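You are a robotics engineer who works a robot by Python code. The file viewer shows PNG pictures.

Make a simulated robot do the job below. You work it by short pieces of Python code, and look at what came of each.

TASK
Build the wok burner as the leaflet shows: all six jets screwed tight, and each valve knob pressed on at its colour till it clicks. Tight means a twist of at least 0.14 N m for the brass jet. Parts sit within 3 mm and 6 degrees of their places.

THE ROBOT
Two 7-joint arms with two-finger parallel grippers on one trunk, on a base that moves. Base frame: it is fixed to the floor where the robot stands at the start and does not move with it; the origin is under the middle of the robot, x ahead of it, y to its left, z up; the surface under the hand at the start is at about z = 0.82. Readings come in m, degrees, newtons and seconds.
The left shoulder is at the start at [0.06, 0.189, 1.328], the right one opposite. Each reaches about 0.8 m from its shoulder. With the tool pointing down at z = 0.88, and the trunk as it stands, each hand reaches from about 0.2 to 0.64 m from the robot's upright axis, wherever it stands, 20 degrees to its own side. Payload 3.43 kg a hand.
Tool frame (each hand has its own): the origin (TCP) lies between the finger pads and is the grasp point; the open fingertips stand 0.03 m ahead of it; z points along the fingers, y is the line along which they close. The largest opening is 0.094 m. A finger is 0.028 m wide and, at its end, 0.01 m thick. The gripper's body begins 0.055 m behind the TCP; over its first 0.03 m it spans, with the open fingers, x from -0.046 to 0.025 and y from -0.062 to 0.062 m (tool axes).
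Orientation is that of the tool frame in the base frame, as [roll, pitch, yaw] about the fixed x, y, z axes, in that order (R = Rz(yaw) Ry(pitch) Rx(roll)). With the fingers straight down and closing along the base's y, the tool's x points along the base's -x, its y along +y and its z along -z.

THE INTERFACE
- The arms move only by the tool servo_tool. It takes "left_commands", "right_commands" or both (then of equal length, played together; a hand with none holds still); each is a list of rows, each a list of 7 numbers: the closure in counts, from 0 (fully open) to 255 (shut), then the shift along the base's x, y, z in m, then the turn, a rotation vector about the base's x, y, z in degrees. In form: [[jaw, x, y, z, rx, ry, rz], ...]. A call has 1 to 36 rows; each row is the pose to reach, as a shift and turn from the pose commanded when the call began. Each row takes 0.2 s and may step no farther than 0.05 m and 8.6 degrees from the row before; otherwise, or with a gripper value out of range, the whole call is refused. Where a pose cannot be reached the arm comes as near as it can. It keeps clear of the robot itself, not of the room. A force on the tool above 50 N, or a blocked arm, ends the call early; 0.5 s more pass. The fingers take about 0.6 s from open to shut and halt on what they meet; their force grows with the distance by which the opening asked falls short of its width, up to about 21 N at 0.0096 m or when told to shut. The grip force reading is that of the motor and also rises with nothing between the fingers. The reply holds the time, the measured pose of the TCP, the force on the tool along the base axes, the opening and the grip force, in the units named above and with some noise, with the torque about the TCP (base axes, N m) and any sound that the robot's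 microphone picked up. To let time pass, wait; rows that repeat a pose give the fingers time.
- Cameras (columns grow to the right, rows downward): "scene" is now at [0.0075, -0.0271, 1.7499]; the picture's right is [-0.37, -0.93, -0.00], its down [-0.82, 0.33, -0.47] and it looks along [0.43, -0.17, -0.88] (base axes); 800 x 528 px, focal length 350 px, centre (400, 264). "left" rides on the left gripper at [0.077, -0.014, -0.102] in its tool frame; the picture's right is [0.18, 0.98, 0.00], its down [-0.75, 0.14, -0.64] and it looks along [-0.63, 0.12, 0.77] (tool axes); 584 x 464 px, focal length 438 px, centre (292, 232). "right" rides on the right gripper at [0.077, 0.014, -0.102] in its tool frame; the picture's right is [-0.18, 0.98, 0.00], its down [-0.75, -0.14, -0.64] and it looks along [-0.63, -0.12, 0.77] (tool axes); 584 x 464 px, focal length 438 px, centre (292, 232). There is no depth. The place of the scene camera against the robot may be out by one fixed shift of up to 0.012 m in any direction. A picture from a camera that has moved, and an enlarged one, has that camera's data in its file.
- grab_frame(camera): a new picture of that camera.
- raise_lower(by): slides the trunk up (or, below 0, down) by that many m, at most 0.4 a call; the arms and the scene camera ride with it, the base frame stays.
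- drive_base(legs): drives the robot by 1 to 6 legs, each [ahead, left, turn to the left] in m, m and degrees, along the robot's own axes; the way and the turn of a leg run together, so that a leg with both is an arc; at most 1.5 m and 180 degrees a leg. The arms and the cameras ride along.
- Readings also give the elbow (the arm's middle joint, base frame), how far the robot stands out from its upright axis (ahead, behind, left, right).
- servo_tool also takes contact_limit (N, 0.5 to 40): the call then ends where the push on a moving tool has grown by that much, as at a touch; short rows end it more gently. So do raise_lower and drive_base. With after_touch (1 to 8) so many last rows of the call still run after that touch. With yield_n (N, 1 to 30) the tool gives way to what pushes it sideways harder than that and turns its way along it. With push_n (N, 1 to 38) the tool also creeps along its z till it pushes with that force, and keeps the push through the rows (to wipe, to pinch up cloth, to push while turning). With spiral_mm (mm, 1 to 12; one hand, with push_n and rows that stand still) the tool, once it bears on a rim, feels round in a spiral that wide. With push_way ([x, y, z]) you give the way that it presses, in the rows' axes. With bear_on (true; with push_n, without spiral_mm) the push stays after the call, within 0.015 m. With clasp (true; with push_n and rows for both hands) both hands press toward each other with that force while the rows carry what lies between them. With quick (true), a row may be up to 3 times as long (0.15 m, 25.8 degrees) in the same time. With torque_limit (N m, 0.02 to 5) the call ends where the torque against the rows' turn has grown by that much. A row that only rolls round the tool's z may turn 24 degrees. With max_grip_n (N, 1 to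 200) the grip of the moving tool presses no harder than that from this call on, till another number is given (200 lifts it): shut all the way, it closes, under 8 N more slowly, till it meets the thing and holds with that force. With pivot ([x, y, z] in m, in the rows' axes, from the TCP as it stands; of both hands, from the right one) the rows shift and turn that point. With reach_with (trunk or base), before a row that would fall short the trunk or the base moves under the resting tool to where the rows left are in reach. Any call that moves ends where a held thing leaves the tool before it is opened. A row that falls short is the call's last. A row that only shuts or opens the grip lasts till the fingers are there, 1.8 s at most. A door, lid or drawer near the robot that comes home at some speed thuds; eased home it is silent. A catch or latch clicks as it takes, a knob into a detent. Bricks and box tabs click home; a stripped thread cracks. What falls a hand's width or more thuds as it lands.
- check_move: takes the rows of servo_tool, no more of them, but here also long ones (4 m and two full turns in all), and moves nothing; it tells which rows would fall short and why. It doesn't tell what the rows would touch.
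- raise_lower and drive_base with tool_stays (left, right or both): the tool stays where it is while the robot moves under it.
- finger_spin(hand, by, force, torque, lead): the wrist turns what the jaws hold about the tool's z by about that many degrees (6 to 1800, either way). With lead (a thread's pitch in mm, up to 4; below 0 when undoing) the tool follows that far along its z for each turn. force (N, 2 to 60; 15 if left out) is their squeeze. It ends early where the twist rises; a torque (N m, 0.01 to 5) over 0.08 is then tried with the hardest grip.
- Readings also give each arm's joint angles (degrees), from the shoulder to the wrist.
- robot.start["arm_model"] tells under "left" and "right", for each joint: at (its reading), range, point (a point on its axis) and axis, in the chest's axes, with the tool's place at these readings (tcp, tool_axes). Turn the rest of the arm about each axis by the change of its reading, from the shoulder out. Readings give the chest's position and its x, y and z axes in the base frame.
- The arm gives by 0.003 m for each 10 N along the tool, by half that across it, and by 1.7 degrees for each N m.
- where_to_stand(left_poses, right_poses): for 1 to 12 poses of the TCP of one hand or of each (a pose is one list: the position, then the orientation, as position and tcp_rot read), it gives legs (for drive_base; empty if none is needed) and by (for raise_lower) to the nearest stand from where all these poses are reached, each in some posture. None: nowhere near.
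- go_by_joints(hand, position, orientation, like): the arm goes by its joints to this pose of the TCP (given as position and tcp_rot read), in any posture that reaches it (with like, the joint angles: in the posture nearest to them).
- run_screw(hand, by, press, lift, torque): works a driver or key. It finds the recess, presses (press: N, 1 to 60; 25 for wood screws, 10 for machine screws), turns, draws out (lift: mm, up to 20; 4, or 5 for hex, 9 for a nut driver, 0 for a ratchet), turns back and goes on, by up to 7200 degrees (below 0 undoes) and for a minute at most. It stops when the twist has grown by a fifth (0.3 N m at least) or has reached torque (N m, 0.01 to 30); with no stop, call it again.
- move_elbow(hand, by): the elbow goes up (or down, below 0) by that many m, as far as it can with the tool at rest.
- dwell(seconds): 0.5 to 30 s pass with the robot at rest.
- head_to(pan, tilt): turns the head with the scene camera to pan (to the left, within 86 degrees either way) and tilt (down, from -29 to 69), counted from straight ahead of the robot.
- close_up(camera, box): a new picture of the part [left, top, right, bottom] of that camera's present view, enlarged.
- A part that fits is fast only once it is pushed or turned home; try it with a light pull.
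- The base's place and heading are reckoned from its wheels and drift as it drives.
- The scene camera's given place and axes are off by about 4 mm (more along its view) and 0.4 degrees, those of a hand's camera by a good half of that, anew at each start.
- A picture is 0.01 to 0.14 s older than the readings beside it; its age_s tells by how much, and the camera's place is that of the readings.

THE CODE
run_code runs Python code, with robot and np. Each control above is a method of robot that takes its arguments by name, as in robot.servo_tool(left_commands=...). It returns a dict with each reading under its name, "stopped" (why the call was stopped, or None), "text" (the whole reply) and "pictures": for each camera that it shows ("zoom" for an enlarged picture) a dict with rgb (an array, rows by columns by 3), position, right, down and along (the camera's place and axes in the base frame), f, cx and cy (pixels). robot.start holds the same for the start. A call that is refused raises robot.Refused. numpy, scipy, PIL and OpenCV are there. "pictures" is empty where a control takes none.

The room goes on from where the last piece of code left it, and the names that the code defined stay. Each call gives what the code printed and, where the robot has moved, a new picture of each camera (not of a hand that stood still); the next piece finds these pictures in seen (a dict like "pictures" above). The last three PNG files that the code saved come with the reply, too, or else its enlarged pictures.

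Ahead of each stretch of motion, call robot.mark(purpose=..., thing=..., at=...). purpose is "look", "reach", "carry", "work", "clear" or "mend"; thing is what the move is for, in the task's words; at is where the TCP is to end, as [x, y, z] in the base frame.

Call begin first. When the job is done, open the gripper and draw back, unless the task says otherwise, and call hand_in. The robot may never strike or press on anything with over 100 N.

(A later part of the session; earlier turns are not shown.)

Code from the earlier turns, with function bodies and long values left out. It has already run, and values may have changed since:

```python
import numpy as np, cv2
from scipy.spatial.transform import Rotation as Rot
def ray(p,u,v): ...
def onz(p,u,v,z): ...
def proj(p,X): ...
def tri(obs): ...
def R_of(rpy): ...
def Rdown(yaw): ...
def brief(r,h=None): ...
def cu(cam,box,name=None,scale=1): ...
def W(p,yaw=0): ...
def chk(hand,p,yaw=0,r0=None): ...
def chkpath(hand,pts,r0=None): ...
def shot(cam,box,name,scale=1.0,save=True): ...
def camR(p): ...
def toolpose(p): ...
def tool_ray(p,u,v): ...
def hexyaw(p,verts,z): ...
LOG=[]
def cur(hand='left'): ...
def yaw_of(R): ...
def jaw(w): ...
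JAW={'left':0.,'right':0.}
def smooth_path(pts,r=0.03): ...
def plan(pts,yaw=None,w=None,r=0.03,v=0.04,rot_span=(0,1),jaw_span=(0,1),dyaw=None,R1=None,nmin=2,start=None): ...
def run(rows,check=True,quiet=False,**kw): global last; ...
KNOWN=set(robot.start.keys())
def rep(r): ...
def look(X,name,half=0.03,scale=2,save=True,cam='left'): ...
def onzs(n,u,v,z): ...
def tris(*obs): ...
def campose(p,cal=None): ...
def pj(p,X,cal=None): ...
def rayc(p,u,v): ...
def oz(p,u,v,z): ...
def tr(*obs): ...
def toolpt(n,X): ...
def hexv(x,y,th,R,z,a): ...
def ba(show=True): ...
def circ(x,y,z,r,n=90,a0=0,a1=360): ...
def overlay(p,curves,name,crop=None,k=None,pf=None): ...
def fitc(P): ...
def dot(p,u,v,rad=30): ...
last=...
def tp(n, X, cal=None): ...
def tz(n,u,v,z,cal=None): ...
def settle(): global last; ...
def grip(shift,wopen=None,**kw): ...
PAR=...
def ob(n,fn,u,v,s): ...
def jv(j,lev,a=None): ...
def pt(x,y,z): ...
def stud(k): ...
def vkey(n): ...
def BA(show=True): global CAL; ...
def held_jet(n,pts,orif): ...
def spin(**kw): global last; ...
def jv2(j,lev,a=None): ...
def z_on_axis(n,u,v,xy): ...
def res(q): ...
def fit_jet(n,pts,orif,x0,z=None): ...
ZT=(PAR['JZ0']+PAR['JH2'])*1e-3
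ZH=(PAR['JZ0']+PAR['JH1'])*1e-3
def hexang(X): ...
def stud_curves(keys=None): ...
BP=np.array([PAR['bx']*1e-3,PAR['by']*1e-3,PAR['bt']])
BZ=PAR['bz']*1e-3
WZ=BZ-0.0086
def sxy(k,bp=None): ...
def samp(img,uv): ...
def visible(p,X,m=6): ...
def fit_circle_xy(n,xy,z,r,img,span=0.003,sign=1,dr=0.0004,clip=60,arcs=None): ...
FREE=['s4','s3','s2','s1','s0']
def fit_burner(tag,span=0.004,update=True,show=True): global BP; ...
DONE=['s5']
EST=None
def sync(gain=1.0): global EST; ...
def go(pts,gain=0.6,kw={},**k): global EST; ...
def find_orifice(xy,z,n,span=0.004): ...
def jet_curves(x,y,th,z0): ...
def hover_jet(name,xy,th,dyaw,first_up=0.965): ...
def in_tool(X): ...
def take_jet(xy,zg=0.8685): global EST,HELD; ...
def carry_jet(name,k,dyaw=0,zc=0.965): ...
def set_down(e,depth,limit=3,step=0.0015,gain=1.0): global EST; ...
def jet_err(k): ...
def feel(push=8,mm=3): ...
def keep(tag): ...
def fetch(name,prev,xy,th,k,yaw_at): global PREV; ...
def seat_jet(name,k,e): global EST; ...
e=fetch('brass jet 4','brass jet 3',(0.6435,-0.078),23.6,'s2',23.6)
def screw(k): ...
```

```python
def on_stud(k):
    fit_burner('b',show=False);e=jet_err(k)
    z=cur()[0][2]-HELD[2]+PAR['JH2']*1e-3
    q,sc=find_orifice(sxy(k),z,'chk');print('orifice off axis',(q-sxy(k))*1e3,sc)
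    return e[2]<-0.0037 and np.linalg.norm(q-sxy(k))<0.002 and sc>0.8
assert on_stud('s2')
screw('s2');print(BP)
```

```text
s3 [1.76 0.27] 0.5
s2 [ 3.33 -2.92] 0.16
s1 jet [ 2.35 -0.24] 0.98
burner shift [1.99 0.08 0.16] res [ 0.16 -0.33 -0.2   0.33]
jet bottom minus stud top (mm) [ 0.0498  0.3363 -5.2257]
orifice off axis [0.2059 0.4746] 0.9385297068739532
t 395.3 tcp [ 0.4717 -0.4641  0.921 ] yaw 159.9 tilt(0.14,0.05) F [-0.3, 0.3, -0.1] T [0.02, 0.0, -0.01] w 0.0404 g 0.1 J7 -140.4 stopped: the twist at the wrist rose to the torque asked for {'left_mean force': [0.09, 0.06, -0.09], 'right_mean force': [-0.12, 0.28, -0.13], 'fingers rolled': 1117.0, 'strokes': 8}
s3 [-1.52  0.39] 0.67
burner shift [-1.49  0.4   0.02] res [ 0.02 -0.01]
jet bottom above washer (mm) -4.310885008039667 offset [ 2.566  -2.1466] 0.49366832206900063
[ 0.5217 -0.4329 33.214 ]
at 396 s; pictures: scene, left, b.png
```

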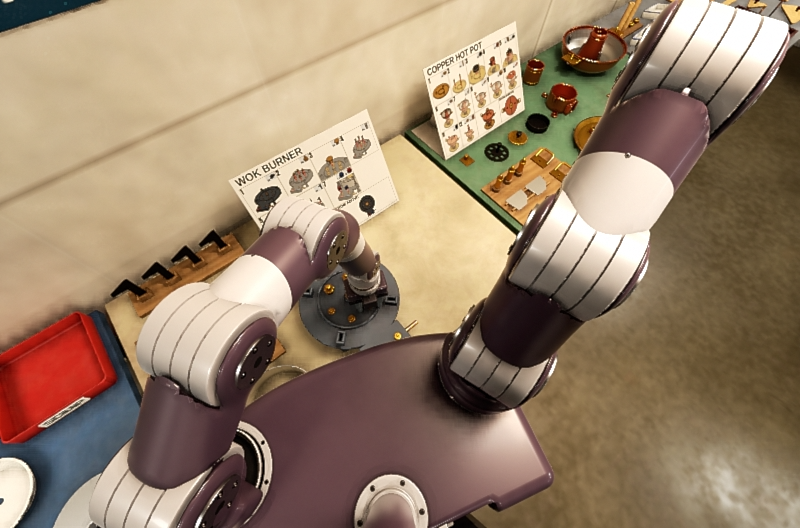

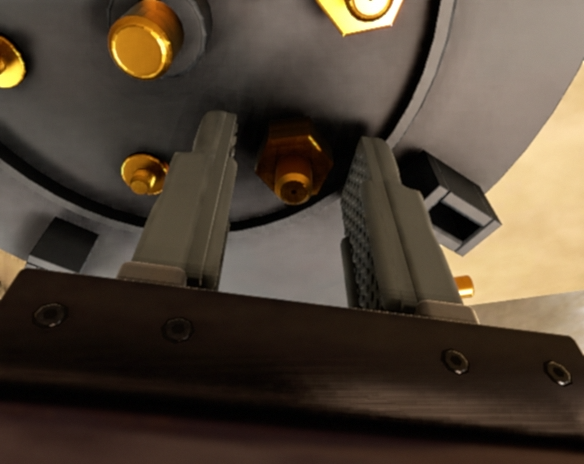

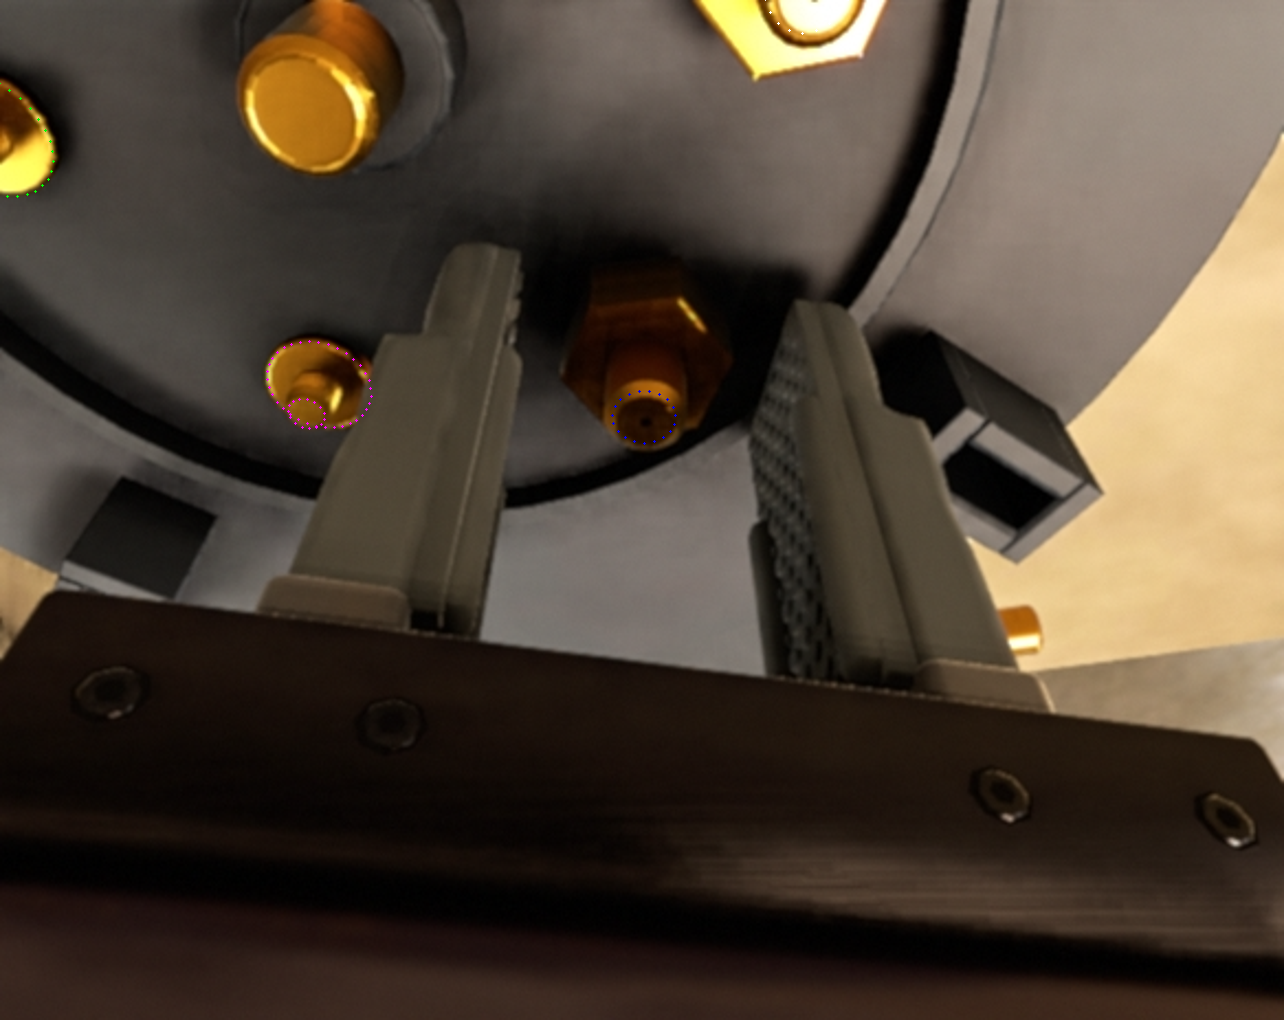

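```python
ESTR=None
def raw():
    p=robot.grab_frame(camera='left')['pictures']['left'];t,R=toolpose(p);return t,Rot.from_matrix(R)
def sync(gain=1.0):
    global EST,ESTR
    t,R=raw()
    # average the camera-derived and the joint-derived pose
    t=0.5*(t+np.array(last['left_position']))
    EST=t.copy() if EST is None else EST+gain*(t-EST)
    ESTR=R if ESTR is None else Rot.from_rotvec(gain*(R*ESTR.inv()).as_rotvec())*ESTR
    return EST.copy(),ESTR
def cur(hand='left'): return EST.copy(),ESTR
_shot=shot
def shot(cam,box,name,scale=1.0,save=True):
    p=_shot(cam,box,name,scale,save)
    if cam=='left': p['tp']=(EST.copy(),ESTR.as_matrix())
    return p
def advance(row):
    global EST,ESTR
    EST=EST+np.array(row[1:4]);ESTR=Rot.from_rotvec(row[4:7],degrees=True)*ESTR
def rep(r):
    t,R=raw();zz=R.as_matrix()[:,2]
    print('t',r['time_s'],'tcp',t,'rd',r['left_position'],'yaw %.1f tilt(%.2f,%.2f)'%(yaw_of(R),np.degrees(zz[0]),np.degrees(zz[1])),'F',r.get('left_mean force',r['left_ft_force']),'T',r['left_wrist_torque'],'w',r['left_grip_width'],'g',r['left_gripper_force'],'J7',r['left_joint angles'][6],'stopped:',r['stopped'],{k:v for k,v in r.items() if k not in KNOWN and 'allow' not in k and 'mean' not in k and 'stopped' not in k})
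def go(pts,gain=0.4,kw={},**k):
    rows=plan(pts,start=cur(),**k)
    r=run(rows,quiet=True,**kw);advance(rows[-1])
    ex={k:v for k,v in r.items() if k not in KNOWN and 'allow' not in k and 'mean' not in k}
    if ex: print('EXTRA',ex)
    if r['stopped']: print('STOPPED',r['stopped']);gain=1
    settle();t,R=sync(gain);rep(last);print('  est-target',np.round((t-np.array(pts[-1]))*1e3,1))
    return r
def hover_jet(name,xy,th,dyaw,first_up=0.965):
    t,R=cur()
    robot.mark(purpose='reach',thing=name,at=[*xy,0.868])
    go([(t[0],t[1],first_up),(*xy,0.965),(*xy,0.907)],dyaw=dyaw,w=0.04,r=0.04,rot_span=(0.1,0.88))
    q,sc=find_orifice(xy,ZT,'hov');print('jet at',q,sc)
    overlay('hov',jet_curves(*q,th,PAR['JZ0']*1e-3),'hov.png');return q,sc
def take_jet(xy,zg=0.8685):
    global EST,HELD
    go([(*xy,zg)],v=0.015)
    q,sc=find_orifice(xy,ZT,'low',0.003);t,R=cur();o=in_tool([*q,ZH-0.004]);print('jet',q,sc,'in tool',o*1e3)
    assert sc>0.7
    d=np.zeros(3)
    if abs(o[0])>0.0006: d=R.apply([o[0],0,0]);d[2]=0
    r=grip(d);EST=EST+d;settle();t,R=sync(0.3)
    assert 0.024<last['left_grip_width']<0.028
    q,sc=find_orifice(q,ZT,'held',0.003);HELD=in_tool([*q,PAR['JZ0']*1e-3]);print('held bottom in tool',HELD*1e3,sc)
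def seat_jet(name,k,e):
    robot.mark(purpose='work',thing=name,at=[*sxy(k),0.92])
    rows=[[255,-e[0],-e[1],-(e[2]-0.0003)*f,0,0,0] for f in (0.5,1)]
    run(rows,check=False,quiet=True)
    feel()
    assert on_stud(k),'jet not on'
    return screw(k)
sync()
BP0=np.array([0.5221,-0.4332,32.9]);BP=BP0.copy()
y0=yaw_of(ESTR)-360
q,sc=hover_jet('brass jet 5',(0.7255,-0.044),-6.5,-126.5-y0);keep('H5')
```

```text
t 400.8 tcp [ 0.728  -0.0442  0.906 ] rd [0.7264, -0.0425, 0.9067] yaw -126.8 tilt(-0.01,-0.04) F [0.46, -0.06, -0.06] T [0.02, 0.0, 0.01] w 0.0404 g 0.1 J7 -136.8 stopped: None {}
  est-target [ 0.7  0.3 -0.3]
jet at [ 0.7235 -0.0436] 0.9685449539783324
at 401 s; pictures: scene, left, hov.png
```

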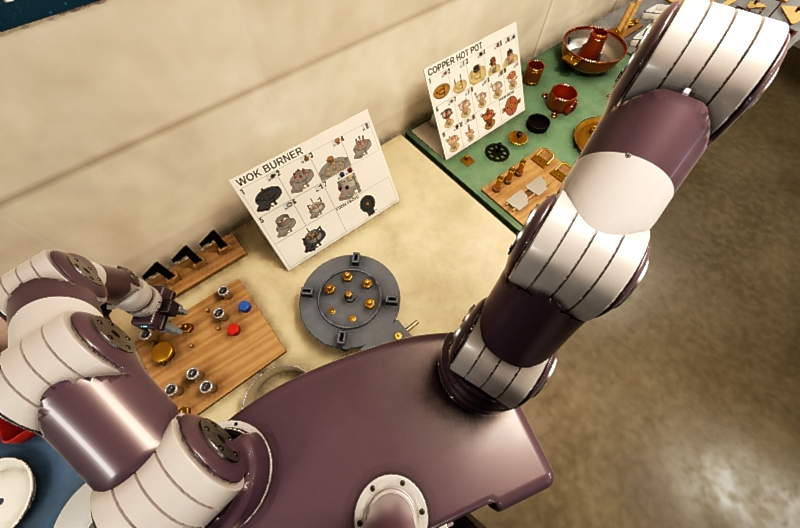

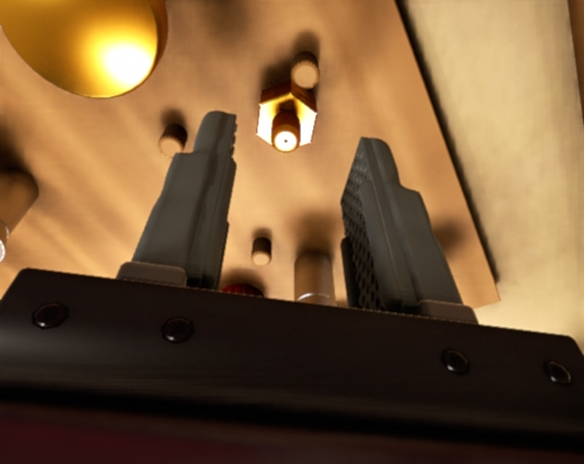

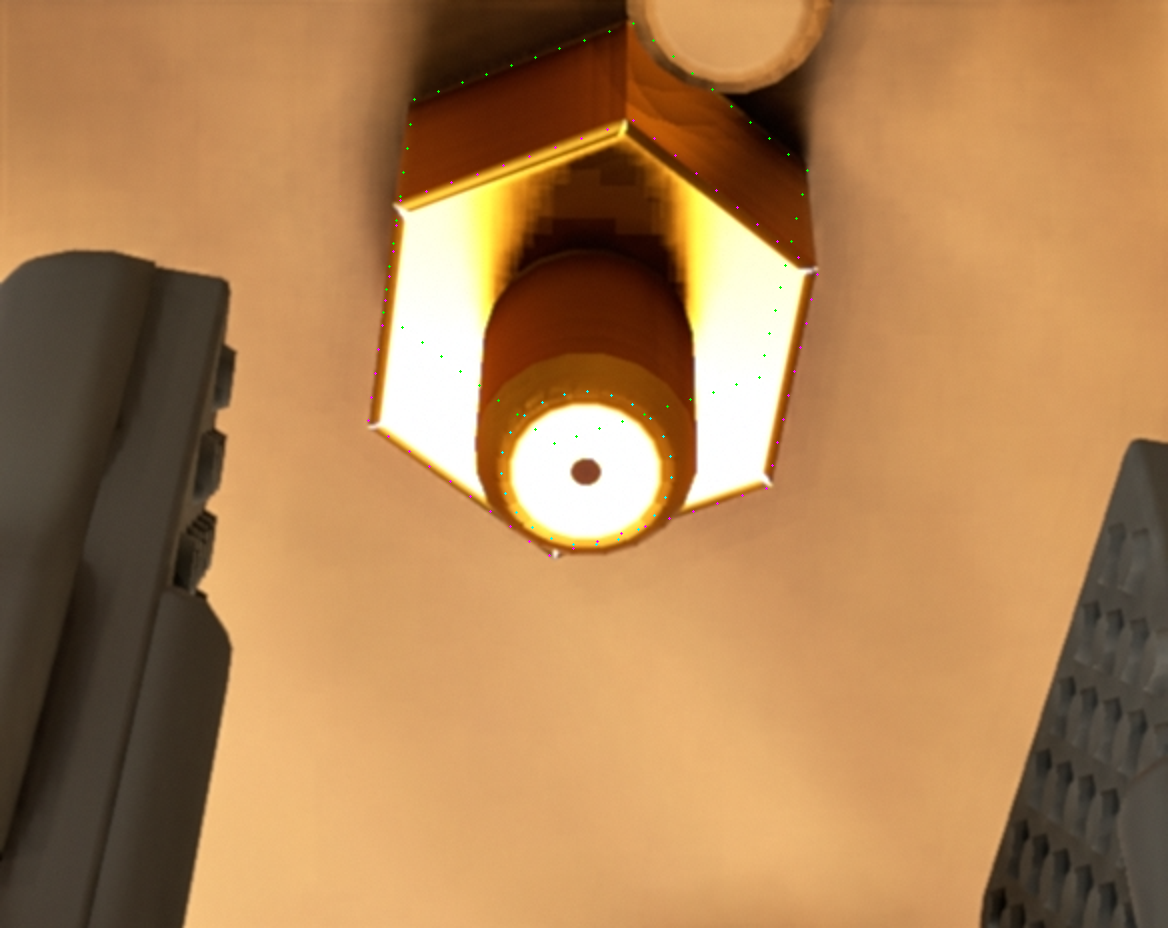

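```python
print('peg in tool',in_tool(oz('H5',610,146,0.8446))*1e3)
take_jet(q);keep('L5')
e=carry_jet('brass jet 5','s3',dyaw=150)
```

```text
peg in tool [19.9371  1.0877 62.1255]
t 402.5 tcp [ 0.7235 -0.0435  0.8692] rd [0.7229, -0.0424, 0.8685] yaw -126.9 tilt(-0.12,-0.05) F [0.0, 0.41, 0.23] T [0.01, -0.01, -0.01] w 0.0404 g 0.0 J7 -137.0 stopped: None {}
  est-target [-0.1  0.3  0.1]
jet [ 0.7233 -0.0439] 0.9828525868484635 in tool [-0.4484  0.3174 26.8443]
t 403.0 tcp [ 0.7226 -0.0435  0.868 ] rd [0.724, -0.0435, 0.8685] yaw -126.3 tilt(-0.05,-0.10) F [-0.3, -0.27, 0.43] T [0.01, 0.0, -0.03] w 0.0257 g 20.7 J7 -136.4 stopped: None {}
held bottom in tool [ 0.2303  0.0444 36.5886] 0.9859131703122627
t 411.1 tcp [ 0.4708 -0.4069  0.9327] rd [0.4719, -0.4068, 0.9316] yaw 23.5 tilt(0.15,0.42) F [-0.19, 0.15, -0.89] T [0.0, 0.01, 0.01] w 0.0257 g 21.4 J7 79.8 stopped: None {}
  est-target [ 0.2 -0.  -0. ]
s4 [-0.53 -0.74] 0.85
s3 [-0.59 -0.61] 0.46
s2 jet [-0.14 -0.15] 0.99
burner shift [-0.38 -0.46  0.13] res [ 0.02  0.27  0.15  0.04 -0.18 -0.41]
jet bottom minus stud top (mm) [0.675  0.677  3.9848]
at 411 s; pictures: scene, left, b.png
```

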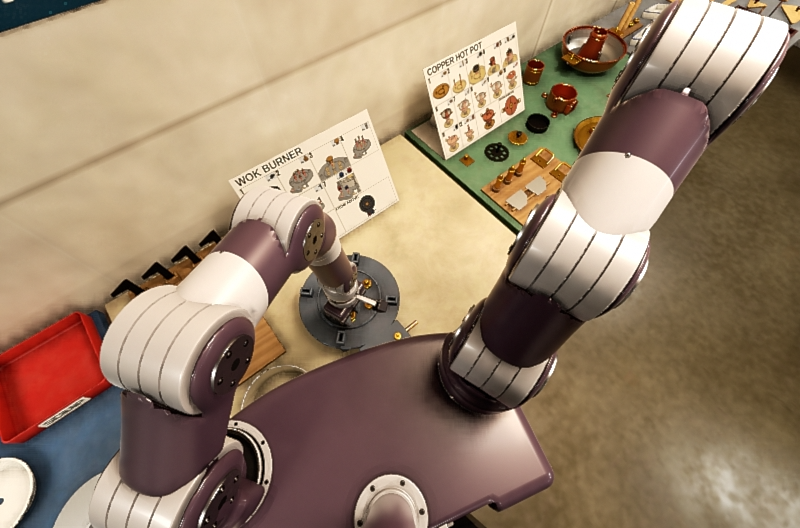

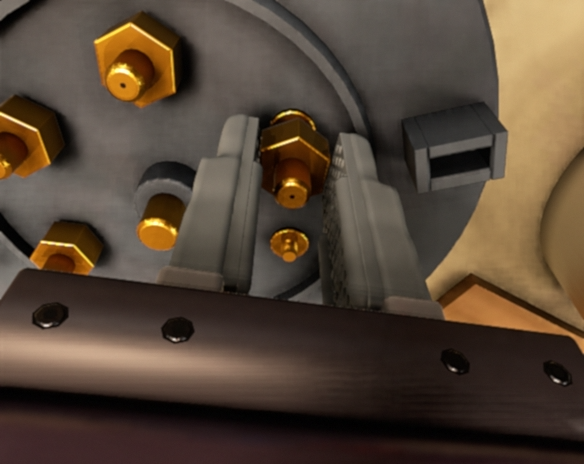

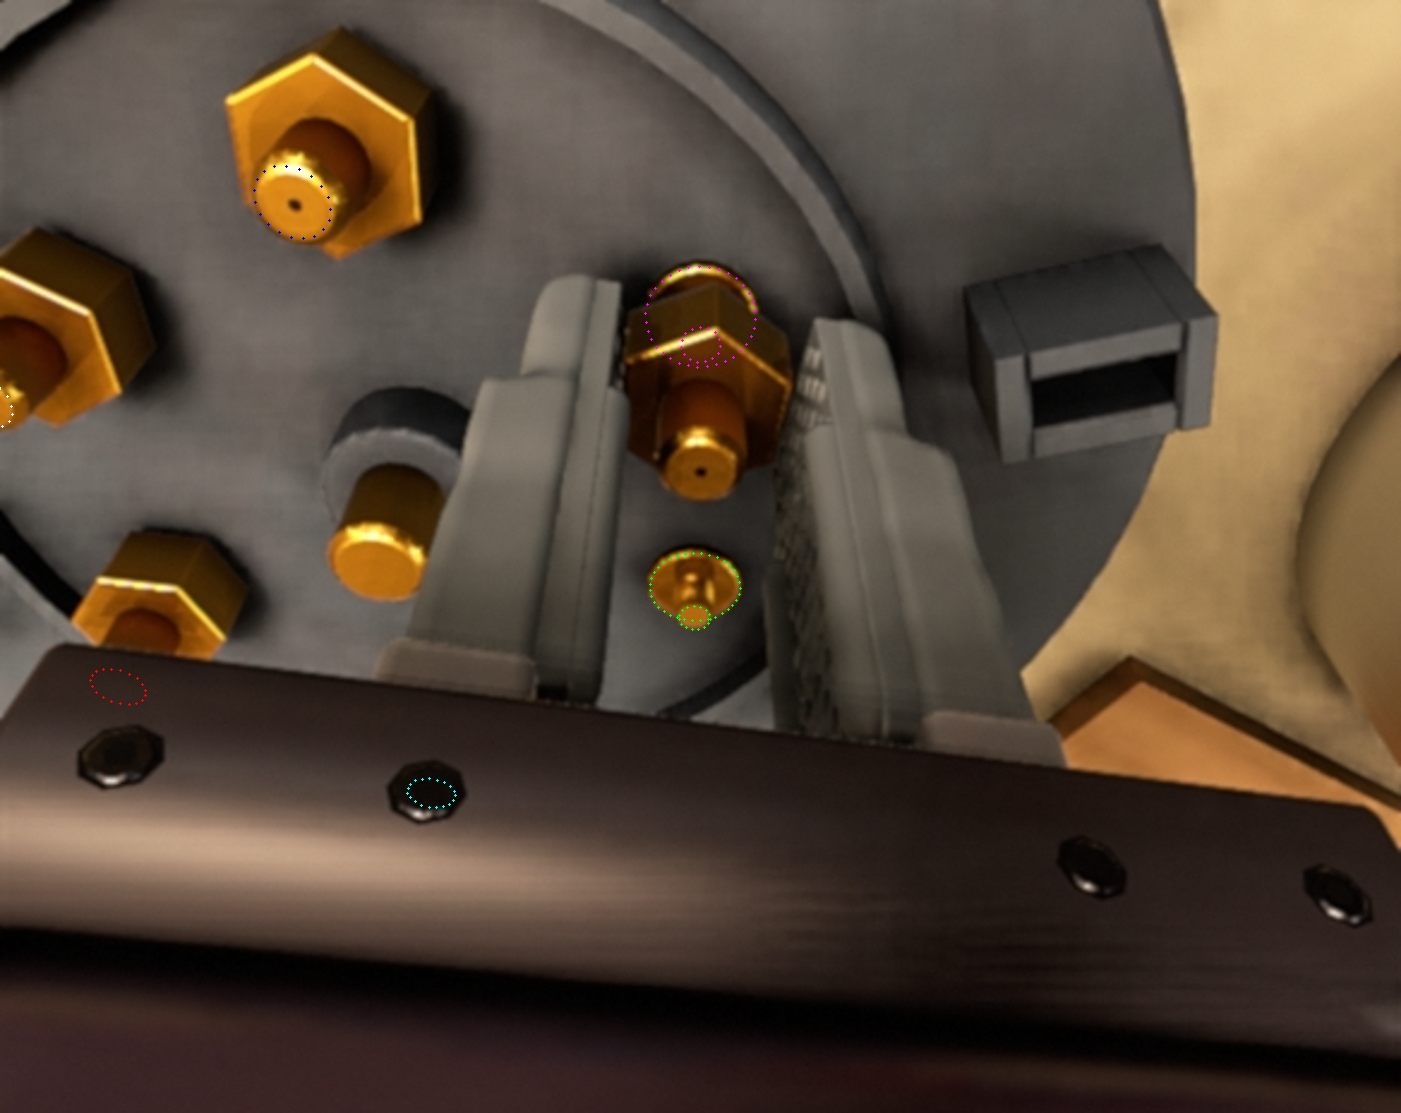

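```python
keep('B5')
seat_jet('brass jet 5','s3',e);print(BP);keep('B5e')
```

```text
stopped in row 2 (left hand): it sank and bears again, or is held from two sides; the commanded pose is now the measured one [0.0001, 0.0003, -0.0001]
t 417.2 tcp [ 0.472  -0.4067  0.9236] rd [0.4703, -0.4071, 0.9222] yaw 23.3 tilt(-0.06,0.01) F [-2.52, -1.3, -0.97] T [-0.07, 0.08, -0.01] w 0.0257 g 20.9 J7 77.1 stopped: None {}
s4 [ 0.56 -0.24] 0.83
s3 [ 2.22 -2.61] 0.18
s2 jet [0.49 0.45] 0.99
burner shift [ 0.49  0.03 -0.15] res [ 0.08  0.28 -0.09 -0.28]
jet bottom minus stud top (mm) [ 0.1225  0.3244 -5.2633]
orifice off axis [0.5398 0.4106] 0.9569245779447968
t 492.4 tcp [ 0.4689 -0.4082  0.9221] rd [0.4695, -0.4079, 0.9204] yaw -76.9 tilt(0.02,0.09) F [0.48, 0.04, -0.08] T [-0.02, -0.01, -0.02] w 0.041 g 0.0 J7 -23.8 stopped: None {'fingers rolled': 1240.0, 'strokes': 9}
t 503.2 tcp [ 0.4721 -0.4053  0.9223] rd [0.4721, -0.4048, 0.9216] yaw 42.9 tilt(-0.14,0.11) F [0.6, 0.27, -0.16] T [-0.01, -0.08, -0.01] w 0.0405 g 0.0 J7 -142.8 stopped: None {'fingers rolled': 240.0, 'strokes': 2}
s4 [-0.21 -0.64] 0.84
s2 jet [-0.25 -0.34] 0.99
burner shift [-0.25 -0.52 -0.08] res [ 0.05  0.12 -0.04 -0.11]
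jet bottom above washer (mm) 0.6022158535003985 offset [0.1928 0.3621] 0.9228307377031962
[ 0.522  -0.4341 32.7885]
at 504 s; pictures: scene, left, b.png
```

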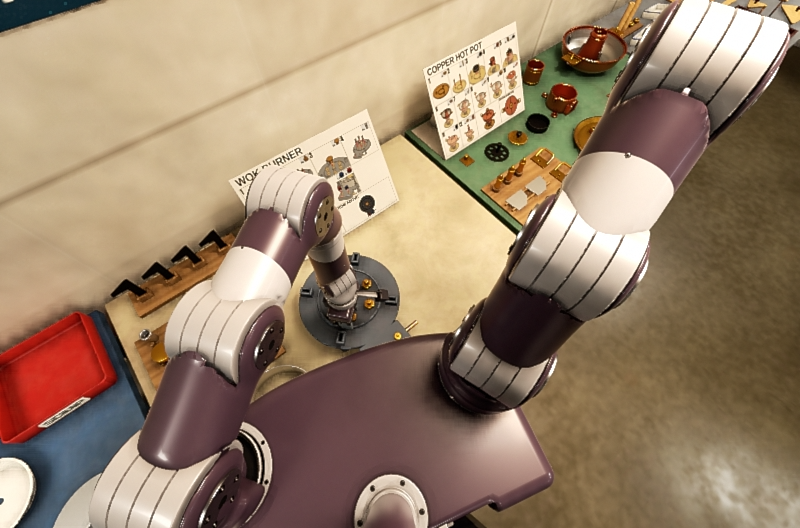

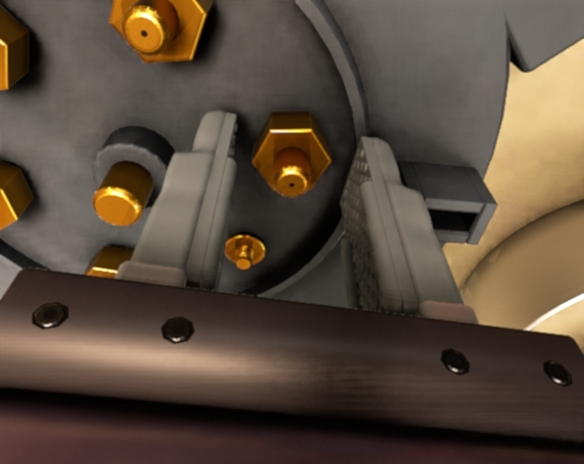

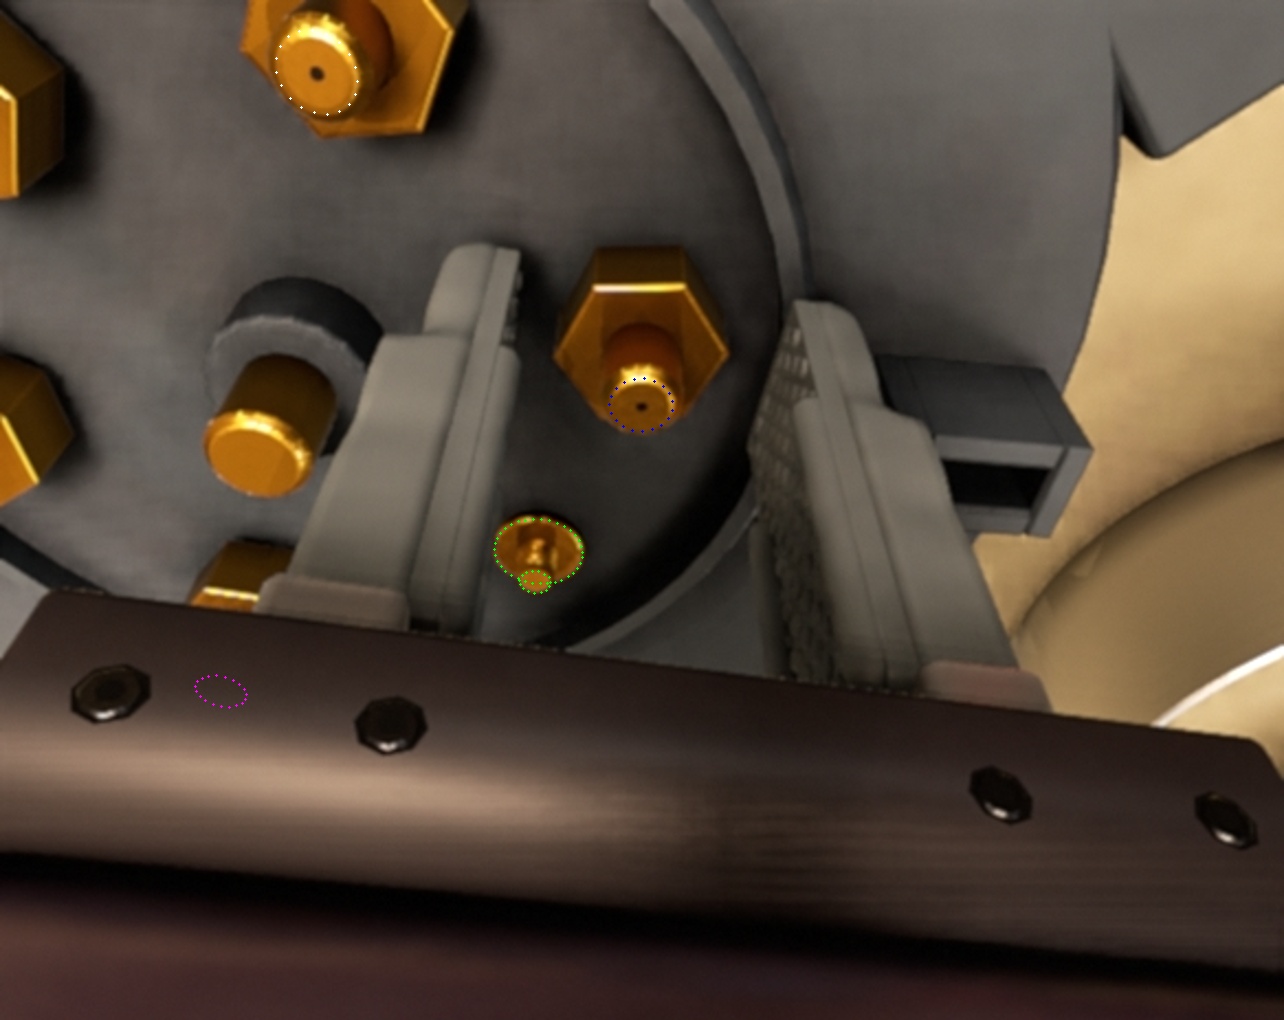

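```python
print([l for l in LOG[-1].split('\n') if 'sound' in l or 'crack' in l],[l for l in LOG[-2].split('\n') if 'sound' in l or 'crack' in l])
shot('left',[200,90,390,240],'tw0',2)
t,R=cur();d=np.r_[sxy('s3')-t[:2],-0.0012];print(d)
r=run([[JAW['left'],*d,0,0,0],[255,*d,0,0,0]],check=False)
rows=[[255,0,0,0,0,0,-1.5*(i+1)] for i in range(10)]
r=run(rows,check=False,torque_limit=0.18)
settle();sync();rep(last)
shot('left',[200,90,390,240],'tw1',2);
```

```text
[] []
[-0.0017 -0.0027 -0.0012]
t 504.6 tcp [ 0.471  -0.4065  0.9191] rd [0.4707, -0.4065, 0.9206] yaw 43.0 tilt(0.03,0.20) F [2.4, 0.8, 0.0] T [0.03, -0.06, -0.03] w 0.0254 g 20.5 J7 -142.5 stopped: None {}
t 506.4 tcp [ 0.4705 -0.4073  0.9212] rd [0.4703, -0.407, 0.9206] yaw 37.3 tilt(-0.19,0.20) F [-0.4, 0.4, -0.8] T [0.02, 0.01, -0.01] w 0.0253 g 20.6 J7 -145.4 stopped: stopped in row 5 (left hand): the torque grew by the amount asked; the commanded pose is now the measured one {}
t 506.9 tcp [ 0.4705 -0.4073  0.9213] rd [0.4703, -0.407, 0.9206] yaw 37.4 tilt(-0.20,0.21) F [-0.51, -1.12, 0.16] T [-0.05, 0.03, -0.05] w 0.0253 g 21.3 J7 -145.4 stopped: None {}
at 507 s; pictures: scene, left, tw0.png, tw1.png
```

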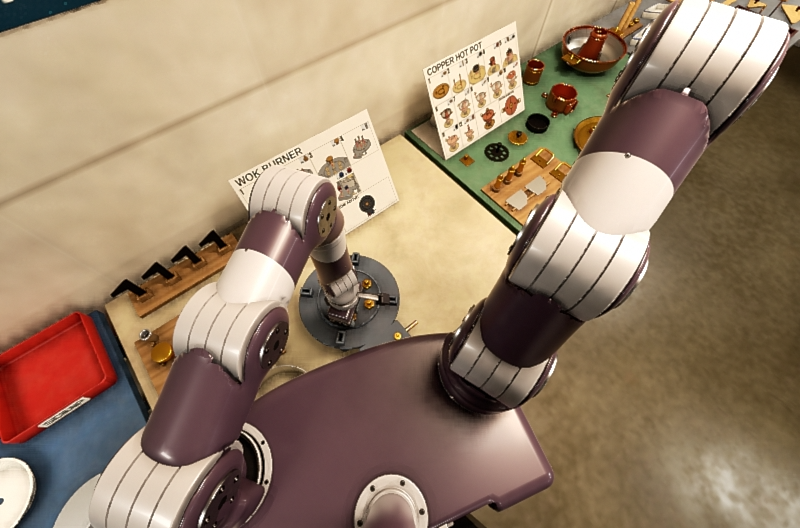

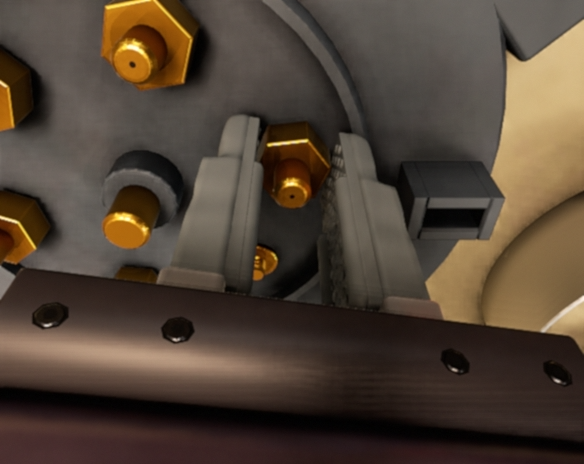

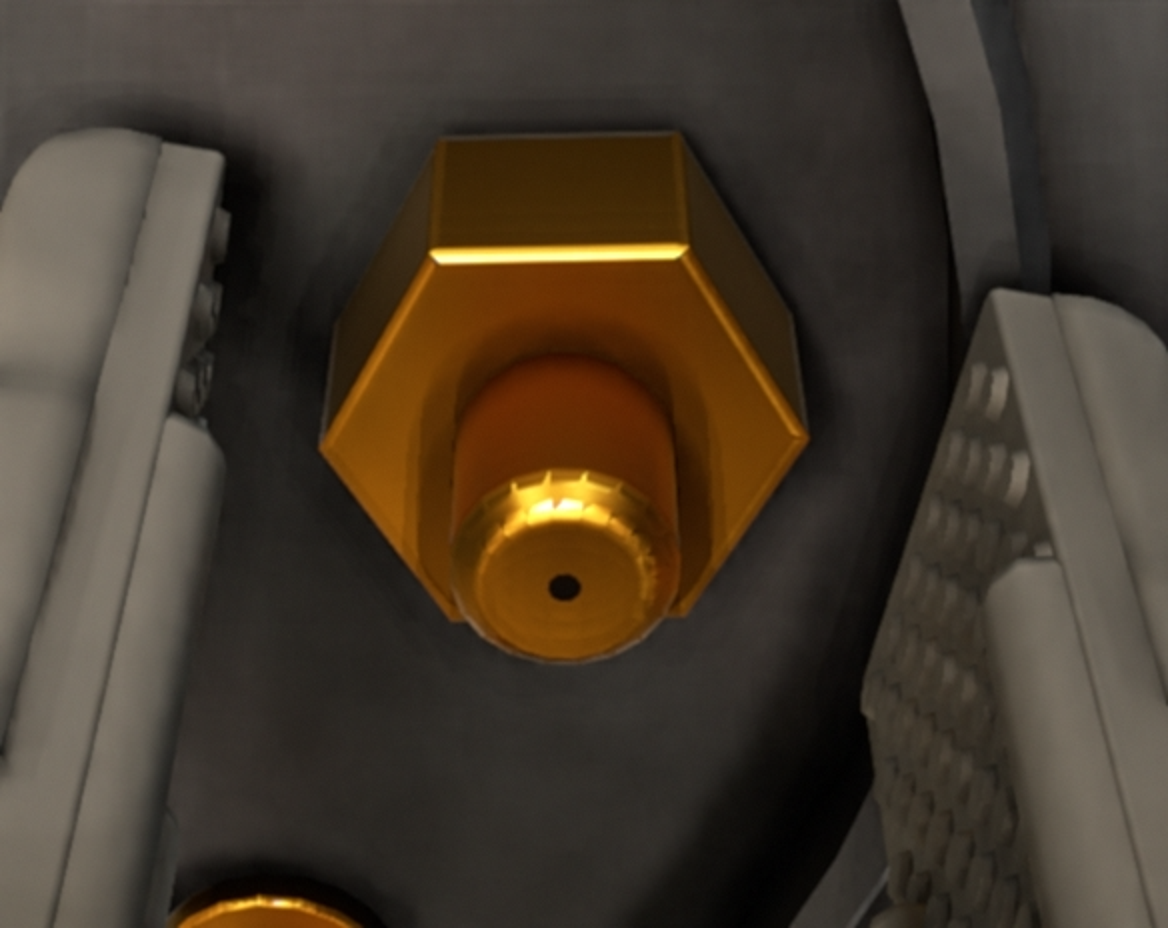

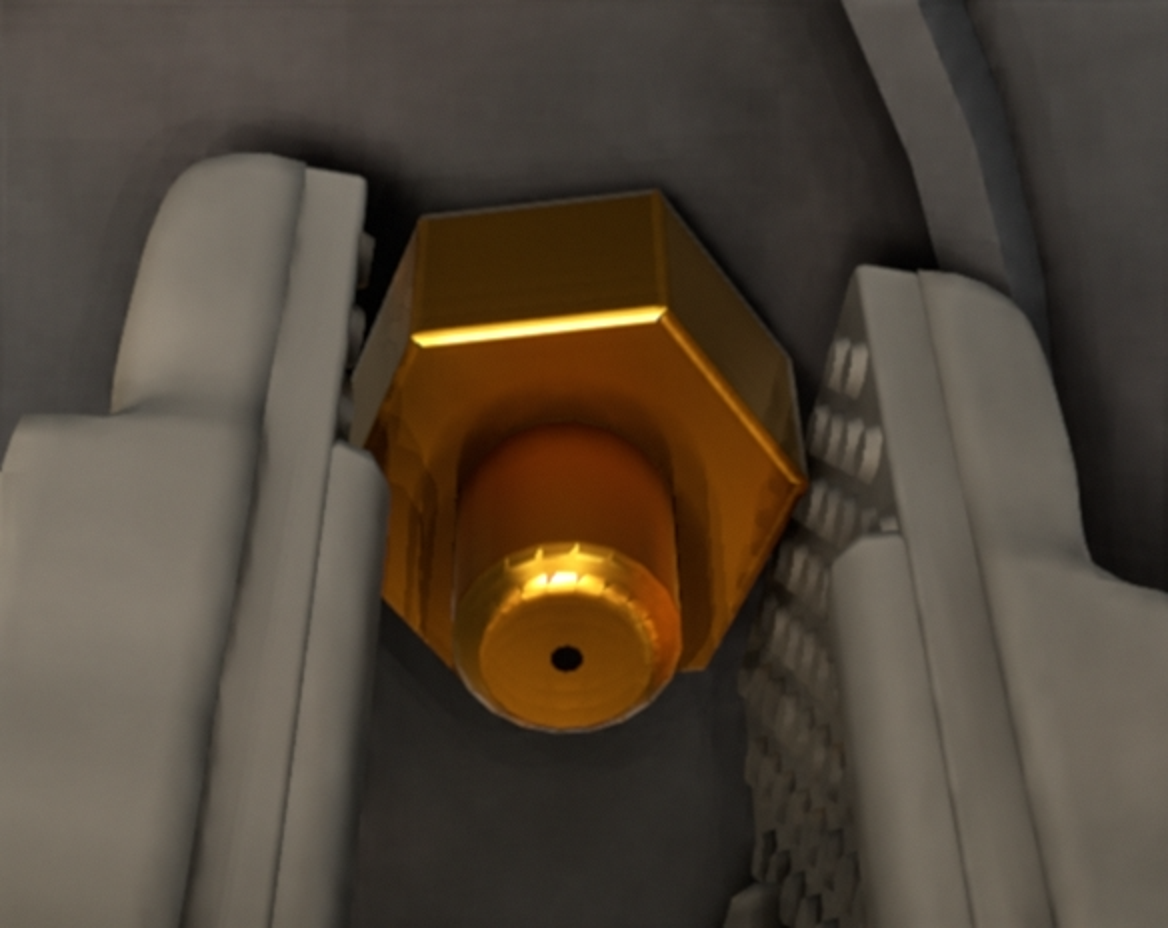

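```python
print(last['text'])
for dy in (13,73,133,193,-47):
    rows=plan([(*EST[:2],0.965),(0.529,0.041,0.965),(0.529,0.041,0.907)],dyaw=dy,w=0.04,r=0.04,rot_span=(0.1,0.88),start=cur())
    print(dy,len(rows),robot.check_move(left_commands=rows)['text'][:300])
```

```text
time_s: 506.9
left_position: [0.4703, -0.407, 0.9206]
left_tcp_rot: [179.6, 0.0, -142.6]
left_ft_force: [-0.6, -0.6, -0.1]
left_mean force: [-0.51, -1.12, 0.16]
left_wrist_torque: [-0.05, 0.03, -0.05]
left_grip_width: 0.0253
left_gripper_force: 21.3
left_joint angles: [-39.4, 74.3, -4.5, 110.3, -122.5, -0.2, -145.4]
left_elbow: [0.4524, -0.3778, 1.3974]
right_position: [0.2809, -0.7971, 1.1396]
right_tcp_rot: [179.9, -0.2, 164.7]
right_ft_force: [-0.2, -0.2, 0.2]
right_mean force: [0.25, -0.04, 0.21]
right_wrist_torque: [0.01, 0.02, 0.02]
right_grip_width: 0.0939
right_gripper_force: 0.0
right_joint angles: [54.9, 21.0, 19.0, 115.7, -0.1, 24.2, -54.8]
right_elbow: [0.2311, -0.6644, 1.5779]
trunk travel left (down, up): [-0.903, 0.087]
robot x, y, heading: [0.1588, -0.2891, -15.4]
stands out: [0.394, 0.253, 0.279, 0.522]
chest position: [0.1644, -0.2904, 1.3311]
chest axes: [[0.9645, -0.264, -0.0012], [0.264, 0.9645, 0.0019], [0.0007, -0.0021, 1.0]]
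head pan, tilt: [-21.8, 62.1]
13 18 left hand would fall short: row 15, 16, 17, 18 (row 15: joint 5, 7 at its end (1 is at the shoulder); short by 0.027 m and 2.0 degrees; another posture of the arm reaches the last pose; with reach_with the robot looks for a place from which the rows are in reach)
73 18 every row is in reach
133 29 every row is in reach
Traceback (most recent call last):
  File "code57", line 3, in <module>
    rows=plan([(*EST[:2],0.965),(0.529,0.041,0.965),(0.529,0.041,0.907)],dyaw=dy,w=0.04,r=0.04,rot_span=(0.1,0.88),start=cur())
  File "code15", line 43, in plan
    raise ValueError('too long')
ValueError: too long
at 507 s; pictures: scene
```

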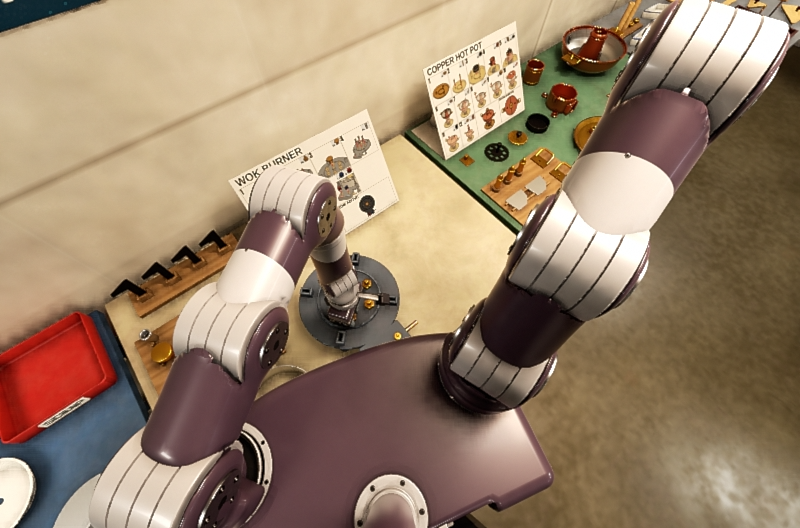

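```python
import inspect
def plan(pts,yaw=None,w=None,r=0.03,v=0.04,rot_span=(0,1),jaw_span=(0,1),dyaw=None,R1=None,nmin=2,start=None,k=0.3):
    t0,R0=start or cur()
    P,s=smooth_path([t0]+list(pts),r); Lp=s[-1]
    y0=yaw_of(R0)
    if dyaw is None: dyaw=0 if yaw is None else (yaw-y0+180)%360-180
    Rend=R1 if R1 is not None else Rdown(y0+dyaw)
    Rz=Rot.from_euler('z',dyaw,degrees=True)
    res=(Rend*(Rz*R0).inv()).as_rotvec()
    j0=JAW['left']; j1=j0 if w is None else (255. if w<=0 else jaw(w))
    for n in range(nmin,37):
        vv=np.minimum(1,np.minimum((np.arange(n)+.5)/n,1-(np.arange(n)+.5)/n)/k+0.05); f=np.cumsum(vv)/vv.sum()
        rows=[];prevR=Rot.identity();prevp=np.zeros(3);ok=True
        for fi in f:
            p=np.array([np.interp(fi*Lp,s,P[:,i]) for i in range(3)])-t0
            g=np.clip((fi-rot_span[0])/(rot_span[1]-rot_span[0]),0,1)
            Ri=Rot.from_rotvec(res*g)*Rot.from_euler('z',dyaw*g,degrees=True)
            if np.linalg.norm(p-prevp)>v or np.degrees((Ri*prevR.inv()).magnitude())>8.45: ok=False;break
            prevR,prevp=Ri,p
            h=np.clip((fi-jaw_span[0])/(jaw_span[1]-jaw_span[0]),0,1)
            rows.append([float(j0+(j1-j0)*h),*map(float,p),*map(float,Ri.as_rotvec(degrees=True))])
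        if ok: return rows
    raise ValueError('too long')
dy=-69.7-(yaw_of(ESTR)-360);print(dy)
JAW['left']=jaw(0.04)
up=[[jaw(0.04),0,0,0,0,0,0]]+[[jaw(0.04),0,0,z,0,0,a] for z,a in ((0.012,0),(0.03,5),(0.045,13))]
st=(EST+[0,0,0.045],Rot.from_euler('z',13,degrees=True)*ESTR)
rows2=plan([(0.529,0.041,0.975),(0.529,0.041,0.925)],dyaw=dy-13,r=0.04,start=st,k=0.12)
print(len(rows2))
allrows=up+[[r_[0],*(np.array(r_[1:4])+[0,0,0.045]),*(Rot.from_rotvec(r_[4:],degrees=True)*Rot.from_euler('z',13,degrees=True)).as_rotvec(degrees=True)] for r_ in rows2][1::2]
c=robot.check_move(left_commands=allrows);print(c.keys(),c['text'])
```

```text
252.9489223675061
32
dict_keys(['stopped', 'text', 'left hand would fall short', 'pictures']) left hand would fall short: row 4, 15, 16, 17, 18, 19, 20 (row 4: joint 5 at its end (1 is at the shoulder); short by 0.013 m and 7.0 degrees; another posture of the arm reaches the last pose; with reach_with the robot looks for a place from which the rows are in reach)
at 507 s; pictures: scene
```

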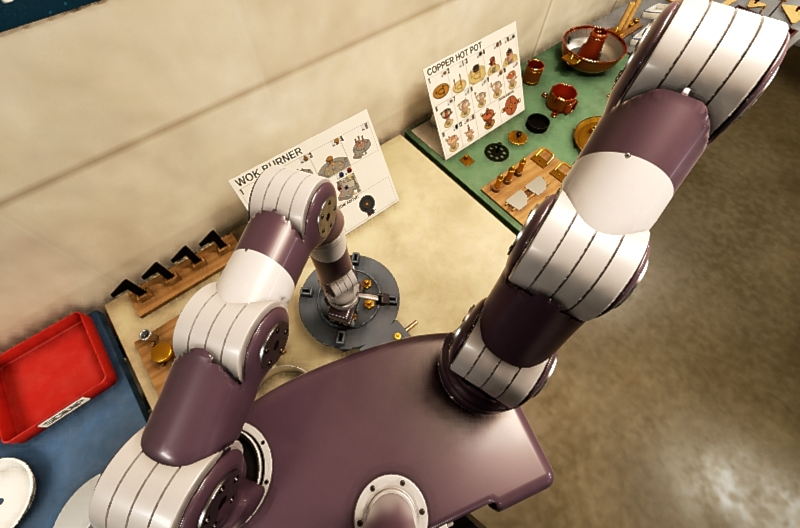

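```python
def chain(a,b):
    p=np.array(a[-1][1:4]);R=Rot.from_rotvec(a[-1][4:],degrees=True)
    return a+[[r_[0],*map(float,np.array(r_[1:4])+p),*map(float,(Rot.from_rotvec(r_[4:],degrees=True)*R).as_rotvec(degrees=True))] for r_ in b]
jw=jaw(0.04)
opts={}
opts['roll_lift']=[[jw,0,0,0,0,0,0]]+[[jw,0,0,0.045*((i+1)/14)**2,0,0,8.4*(i+1)] for i in range(14)]
opts['roll_then']=[[jw,0,0,0,0,0,0]]+[[jw,0,0,0,0,0,a] for a in (15,38,61,84,107,122)]+[[jw,0,0,z,0,0,a] for z,a in ((0.012,130),(0.03,138),(0.045,146))]
for nme,up in opts.items():
    a=up[-1][6];st=(EST+[0,0,0.045],Rot.from_euler('z',a,degrees=True)*ESTR)
    rows2=plan([(0.529,0.041,0.975),(0.529,0.041,0.925)],dyaw=dy-a,r=0.04,start=st,k=0.15)
    al=chain(up,rows2);print(nme,len(al),robot.check_move(left_commands=al[:36])['text'])
```

```text
roll_lift 34 left hand would fall short: row 24, 25, 26, 27, 28, 29, 30, 31, 32, 33, 34 (row 24: joint 5, 7 at its end (1 is at the shoulder); short by 0.012 m and 148.0 degrees; another posture of the arm reaches the last pose; with reach_with the robot looks for a place from which the rows are in reach)
roll_then 25 left hand would fall short: row 9, 16, 17, 18, 19, 20, 21, 22, 23, 24, 25 (row 9: the arm can't take that pose from this posture; short by 0.006 m and 3.0 degrees; another posture of the arm reaches the last pose; with reach_with the robot looks for a place from which the rows are in reach)
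at 507 s; pictures: scene
```

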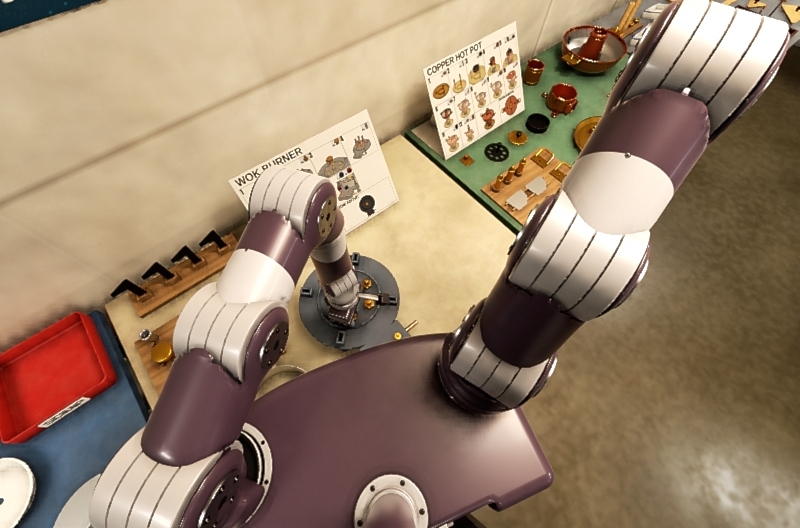

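```python
def unwrap_rows(rows):
    prev=np.zeros(3);out=[]
    for r_ in rows:
        v=np.array(r_[4:7],float);n=np.linalg.norm(v)
        if n>1e-6:
            v=min([v*(1+360*k/n) for k in (-1,0,1)],key=lambda c:np.linalg.norm(c-prev))
        prev=v;out.append([*r_[:4],*map(float,v)])
    return out
_plan=plan
def plan(*a,**k): return unwrap_rows(_plan(*a,**k))
up=opts['roll_lift'];a=up[-1][6];st=(EST+[0,0,0.045],Rot.from_euler('z',a,degrees=True)*ESTR)
rows2=plan([(0.529,0.041,0.975),(0.529,0.041,0.925)],dyaw=dy-a,r=0.04,start=st,k=0.15)
al=unwrap_rows(chain(up,rows2));print(len(al),robot.check_move(left_commands=al)['text']);print(np.round(al[-1],3))
```

```text
34 every row is in reach
[146.489   0.059   0.448   0.004   0.776  -0.13  252.948]
at 507 s; pictures: scene
```

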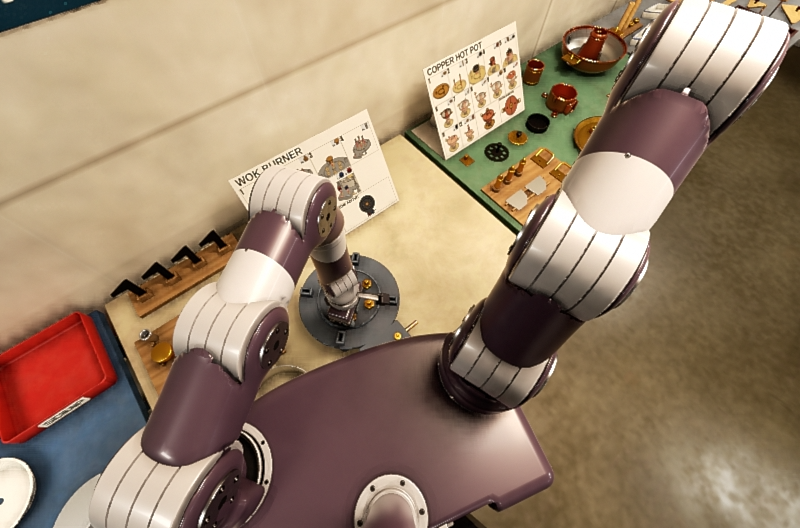

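```python
dy=-9.7-(yaw_of(ESTR)-360)
rows2=plan([(0.529,0.041,0.98)],dyaw=dy-a-42,r=0.04,start=st,k=0.1)
al=unwrap_rows(chain(up,rows2));print(len(al))
robot.mark(purpose='reach',thing='brass jet 6',at=[0.529,0.041,0.868])
r=run(al);advance(al[-1]);print(r['left_joint angles'])
go([(0.529,0.041,0.92)],yaw=-9.7,k=0.2);print(last['left_joint angles'])
q,sc=find_orifice((0.529,0.041),ZT,'hov',0.005);print('jet at',q,sc)
overlay('hov',jet_curves(*q,-9.7,PAR['JZ0']*1e-3),'hov.png');keep('H6')
```

```text
35
t 514.8 tcp [0.5281 0.0418 0.9778] rd [0.5283, 0.0419, 0.9775] yaw -51.5 tilt(-0.15,-0.07) F [-0.2, -0.6, -0.1] T [0.02, -0.01, 0.03] w 0.0404 g 0.0 J7 -41.7 stopped: None {}
[47.8, 45.0, 23.8, 111.4, -42.3, 0.0, -41.7]
t 517.3 tcp [0.5299 0.0416 0.9202] rd [0.5301, 0.0432, 0.9183] yaw -9.6 tilt(-0.19,-0.14) F [-0.07, -0.15, 0.2] T [-0.02, 0.05, -0.01] w 0.0404 g 0.1 J7 -20.9 stopped: None {}
  est-target [ 0.4  0.6 -0.3]
[47.8, 46.5, 42.3, 91.6, -21.1, -0.1, -20.9]
jet at [0.5273 0.0399] 0.9586922045109615
at 517 s; pictures: scene, left, hov.png
```

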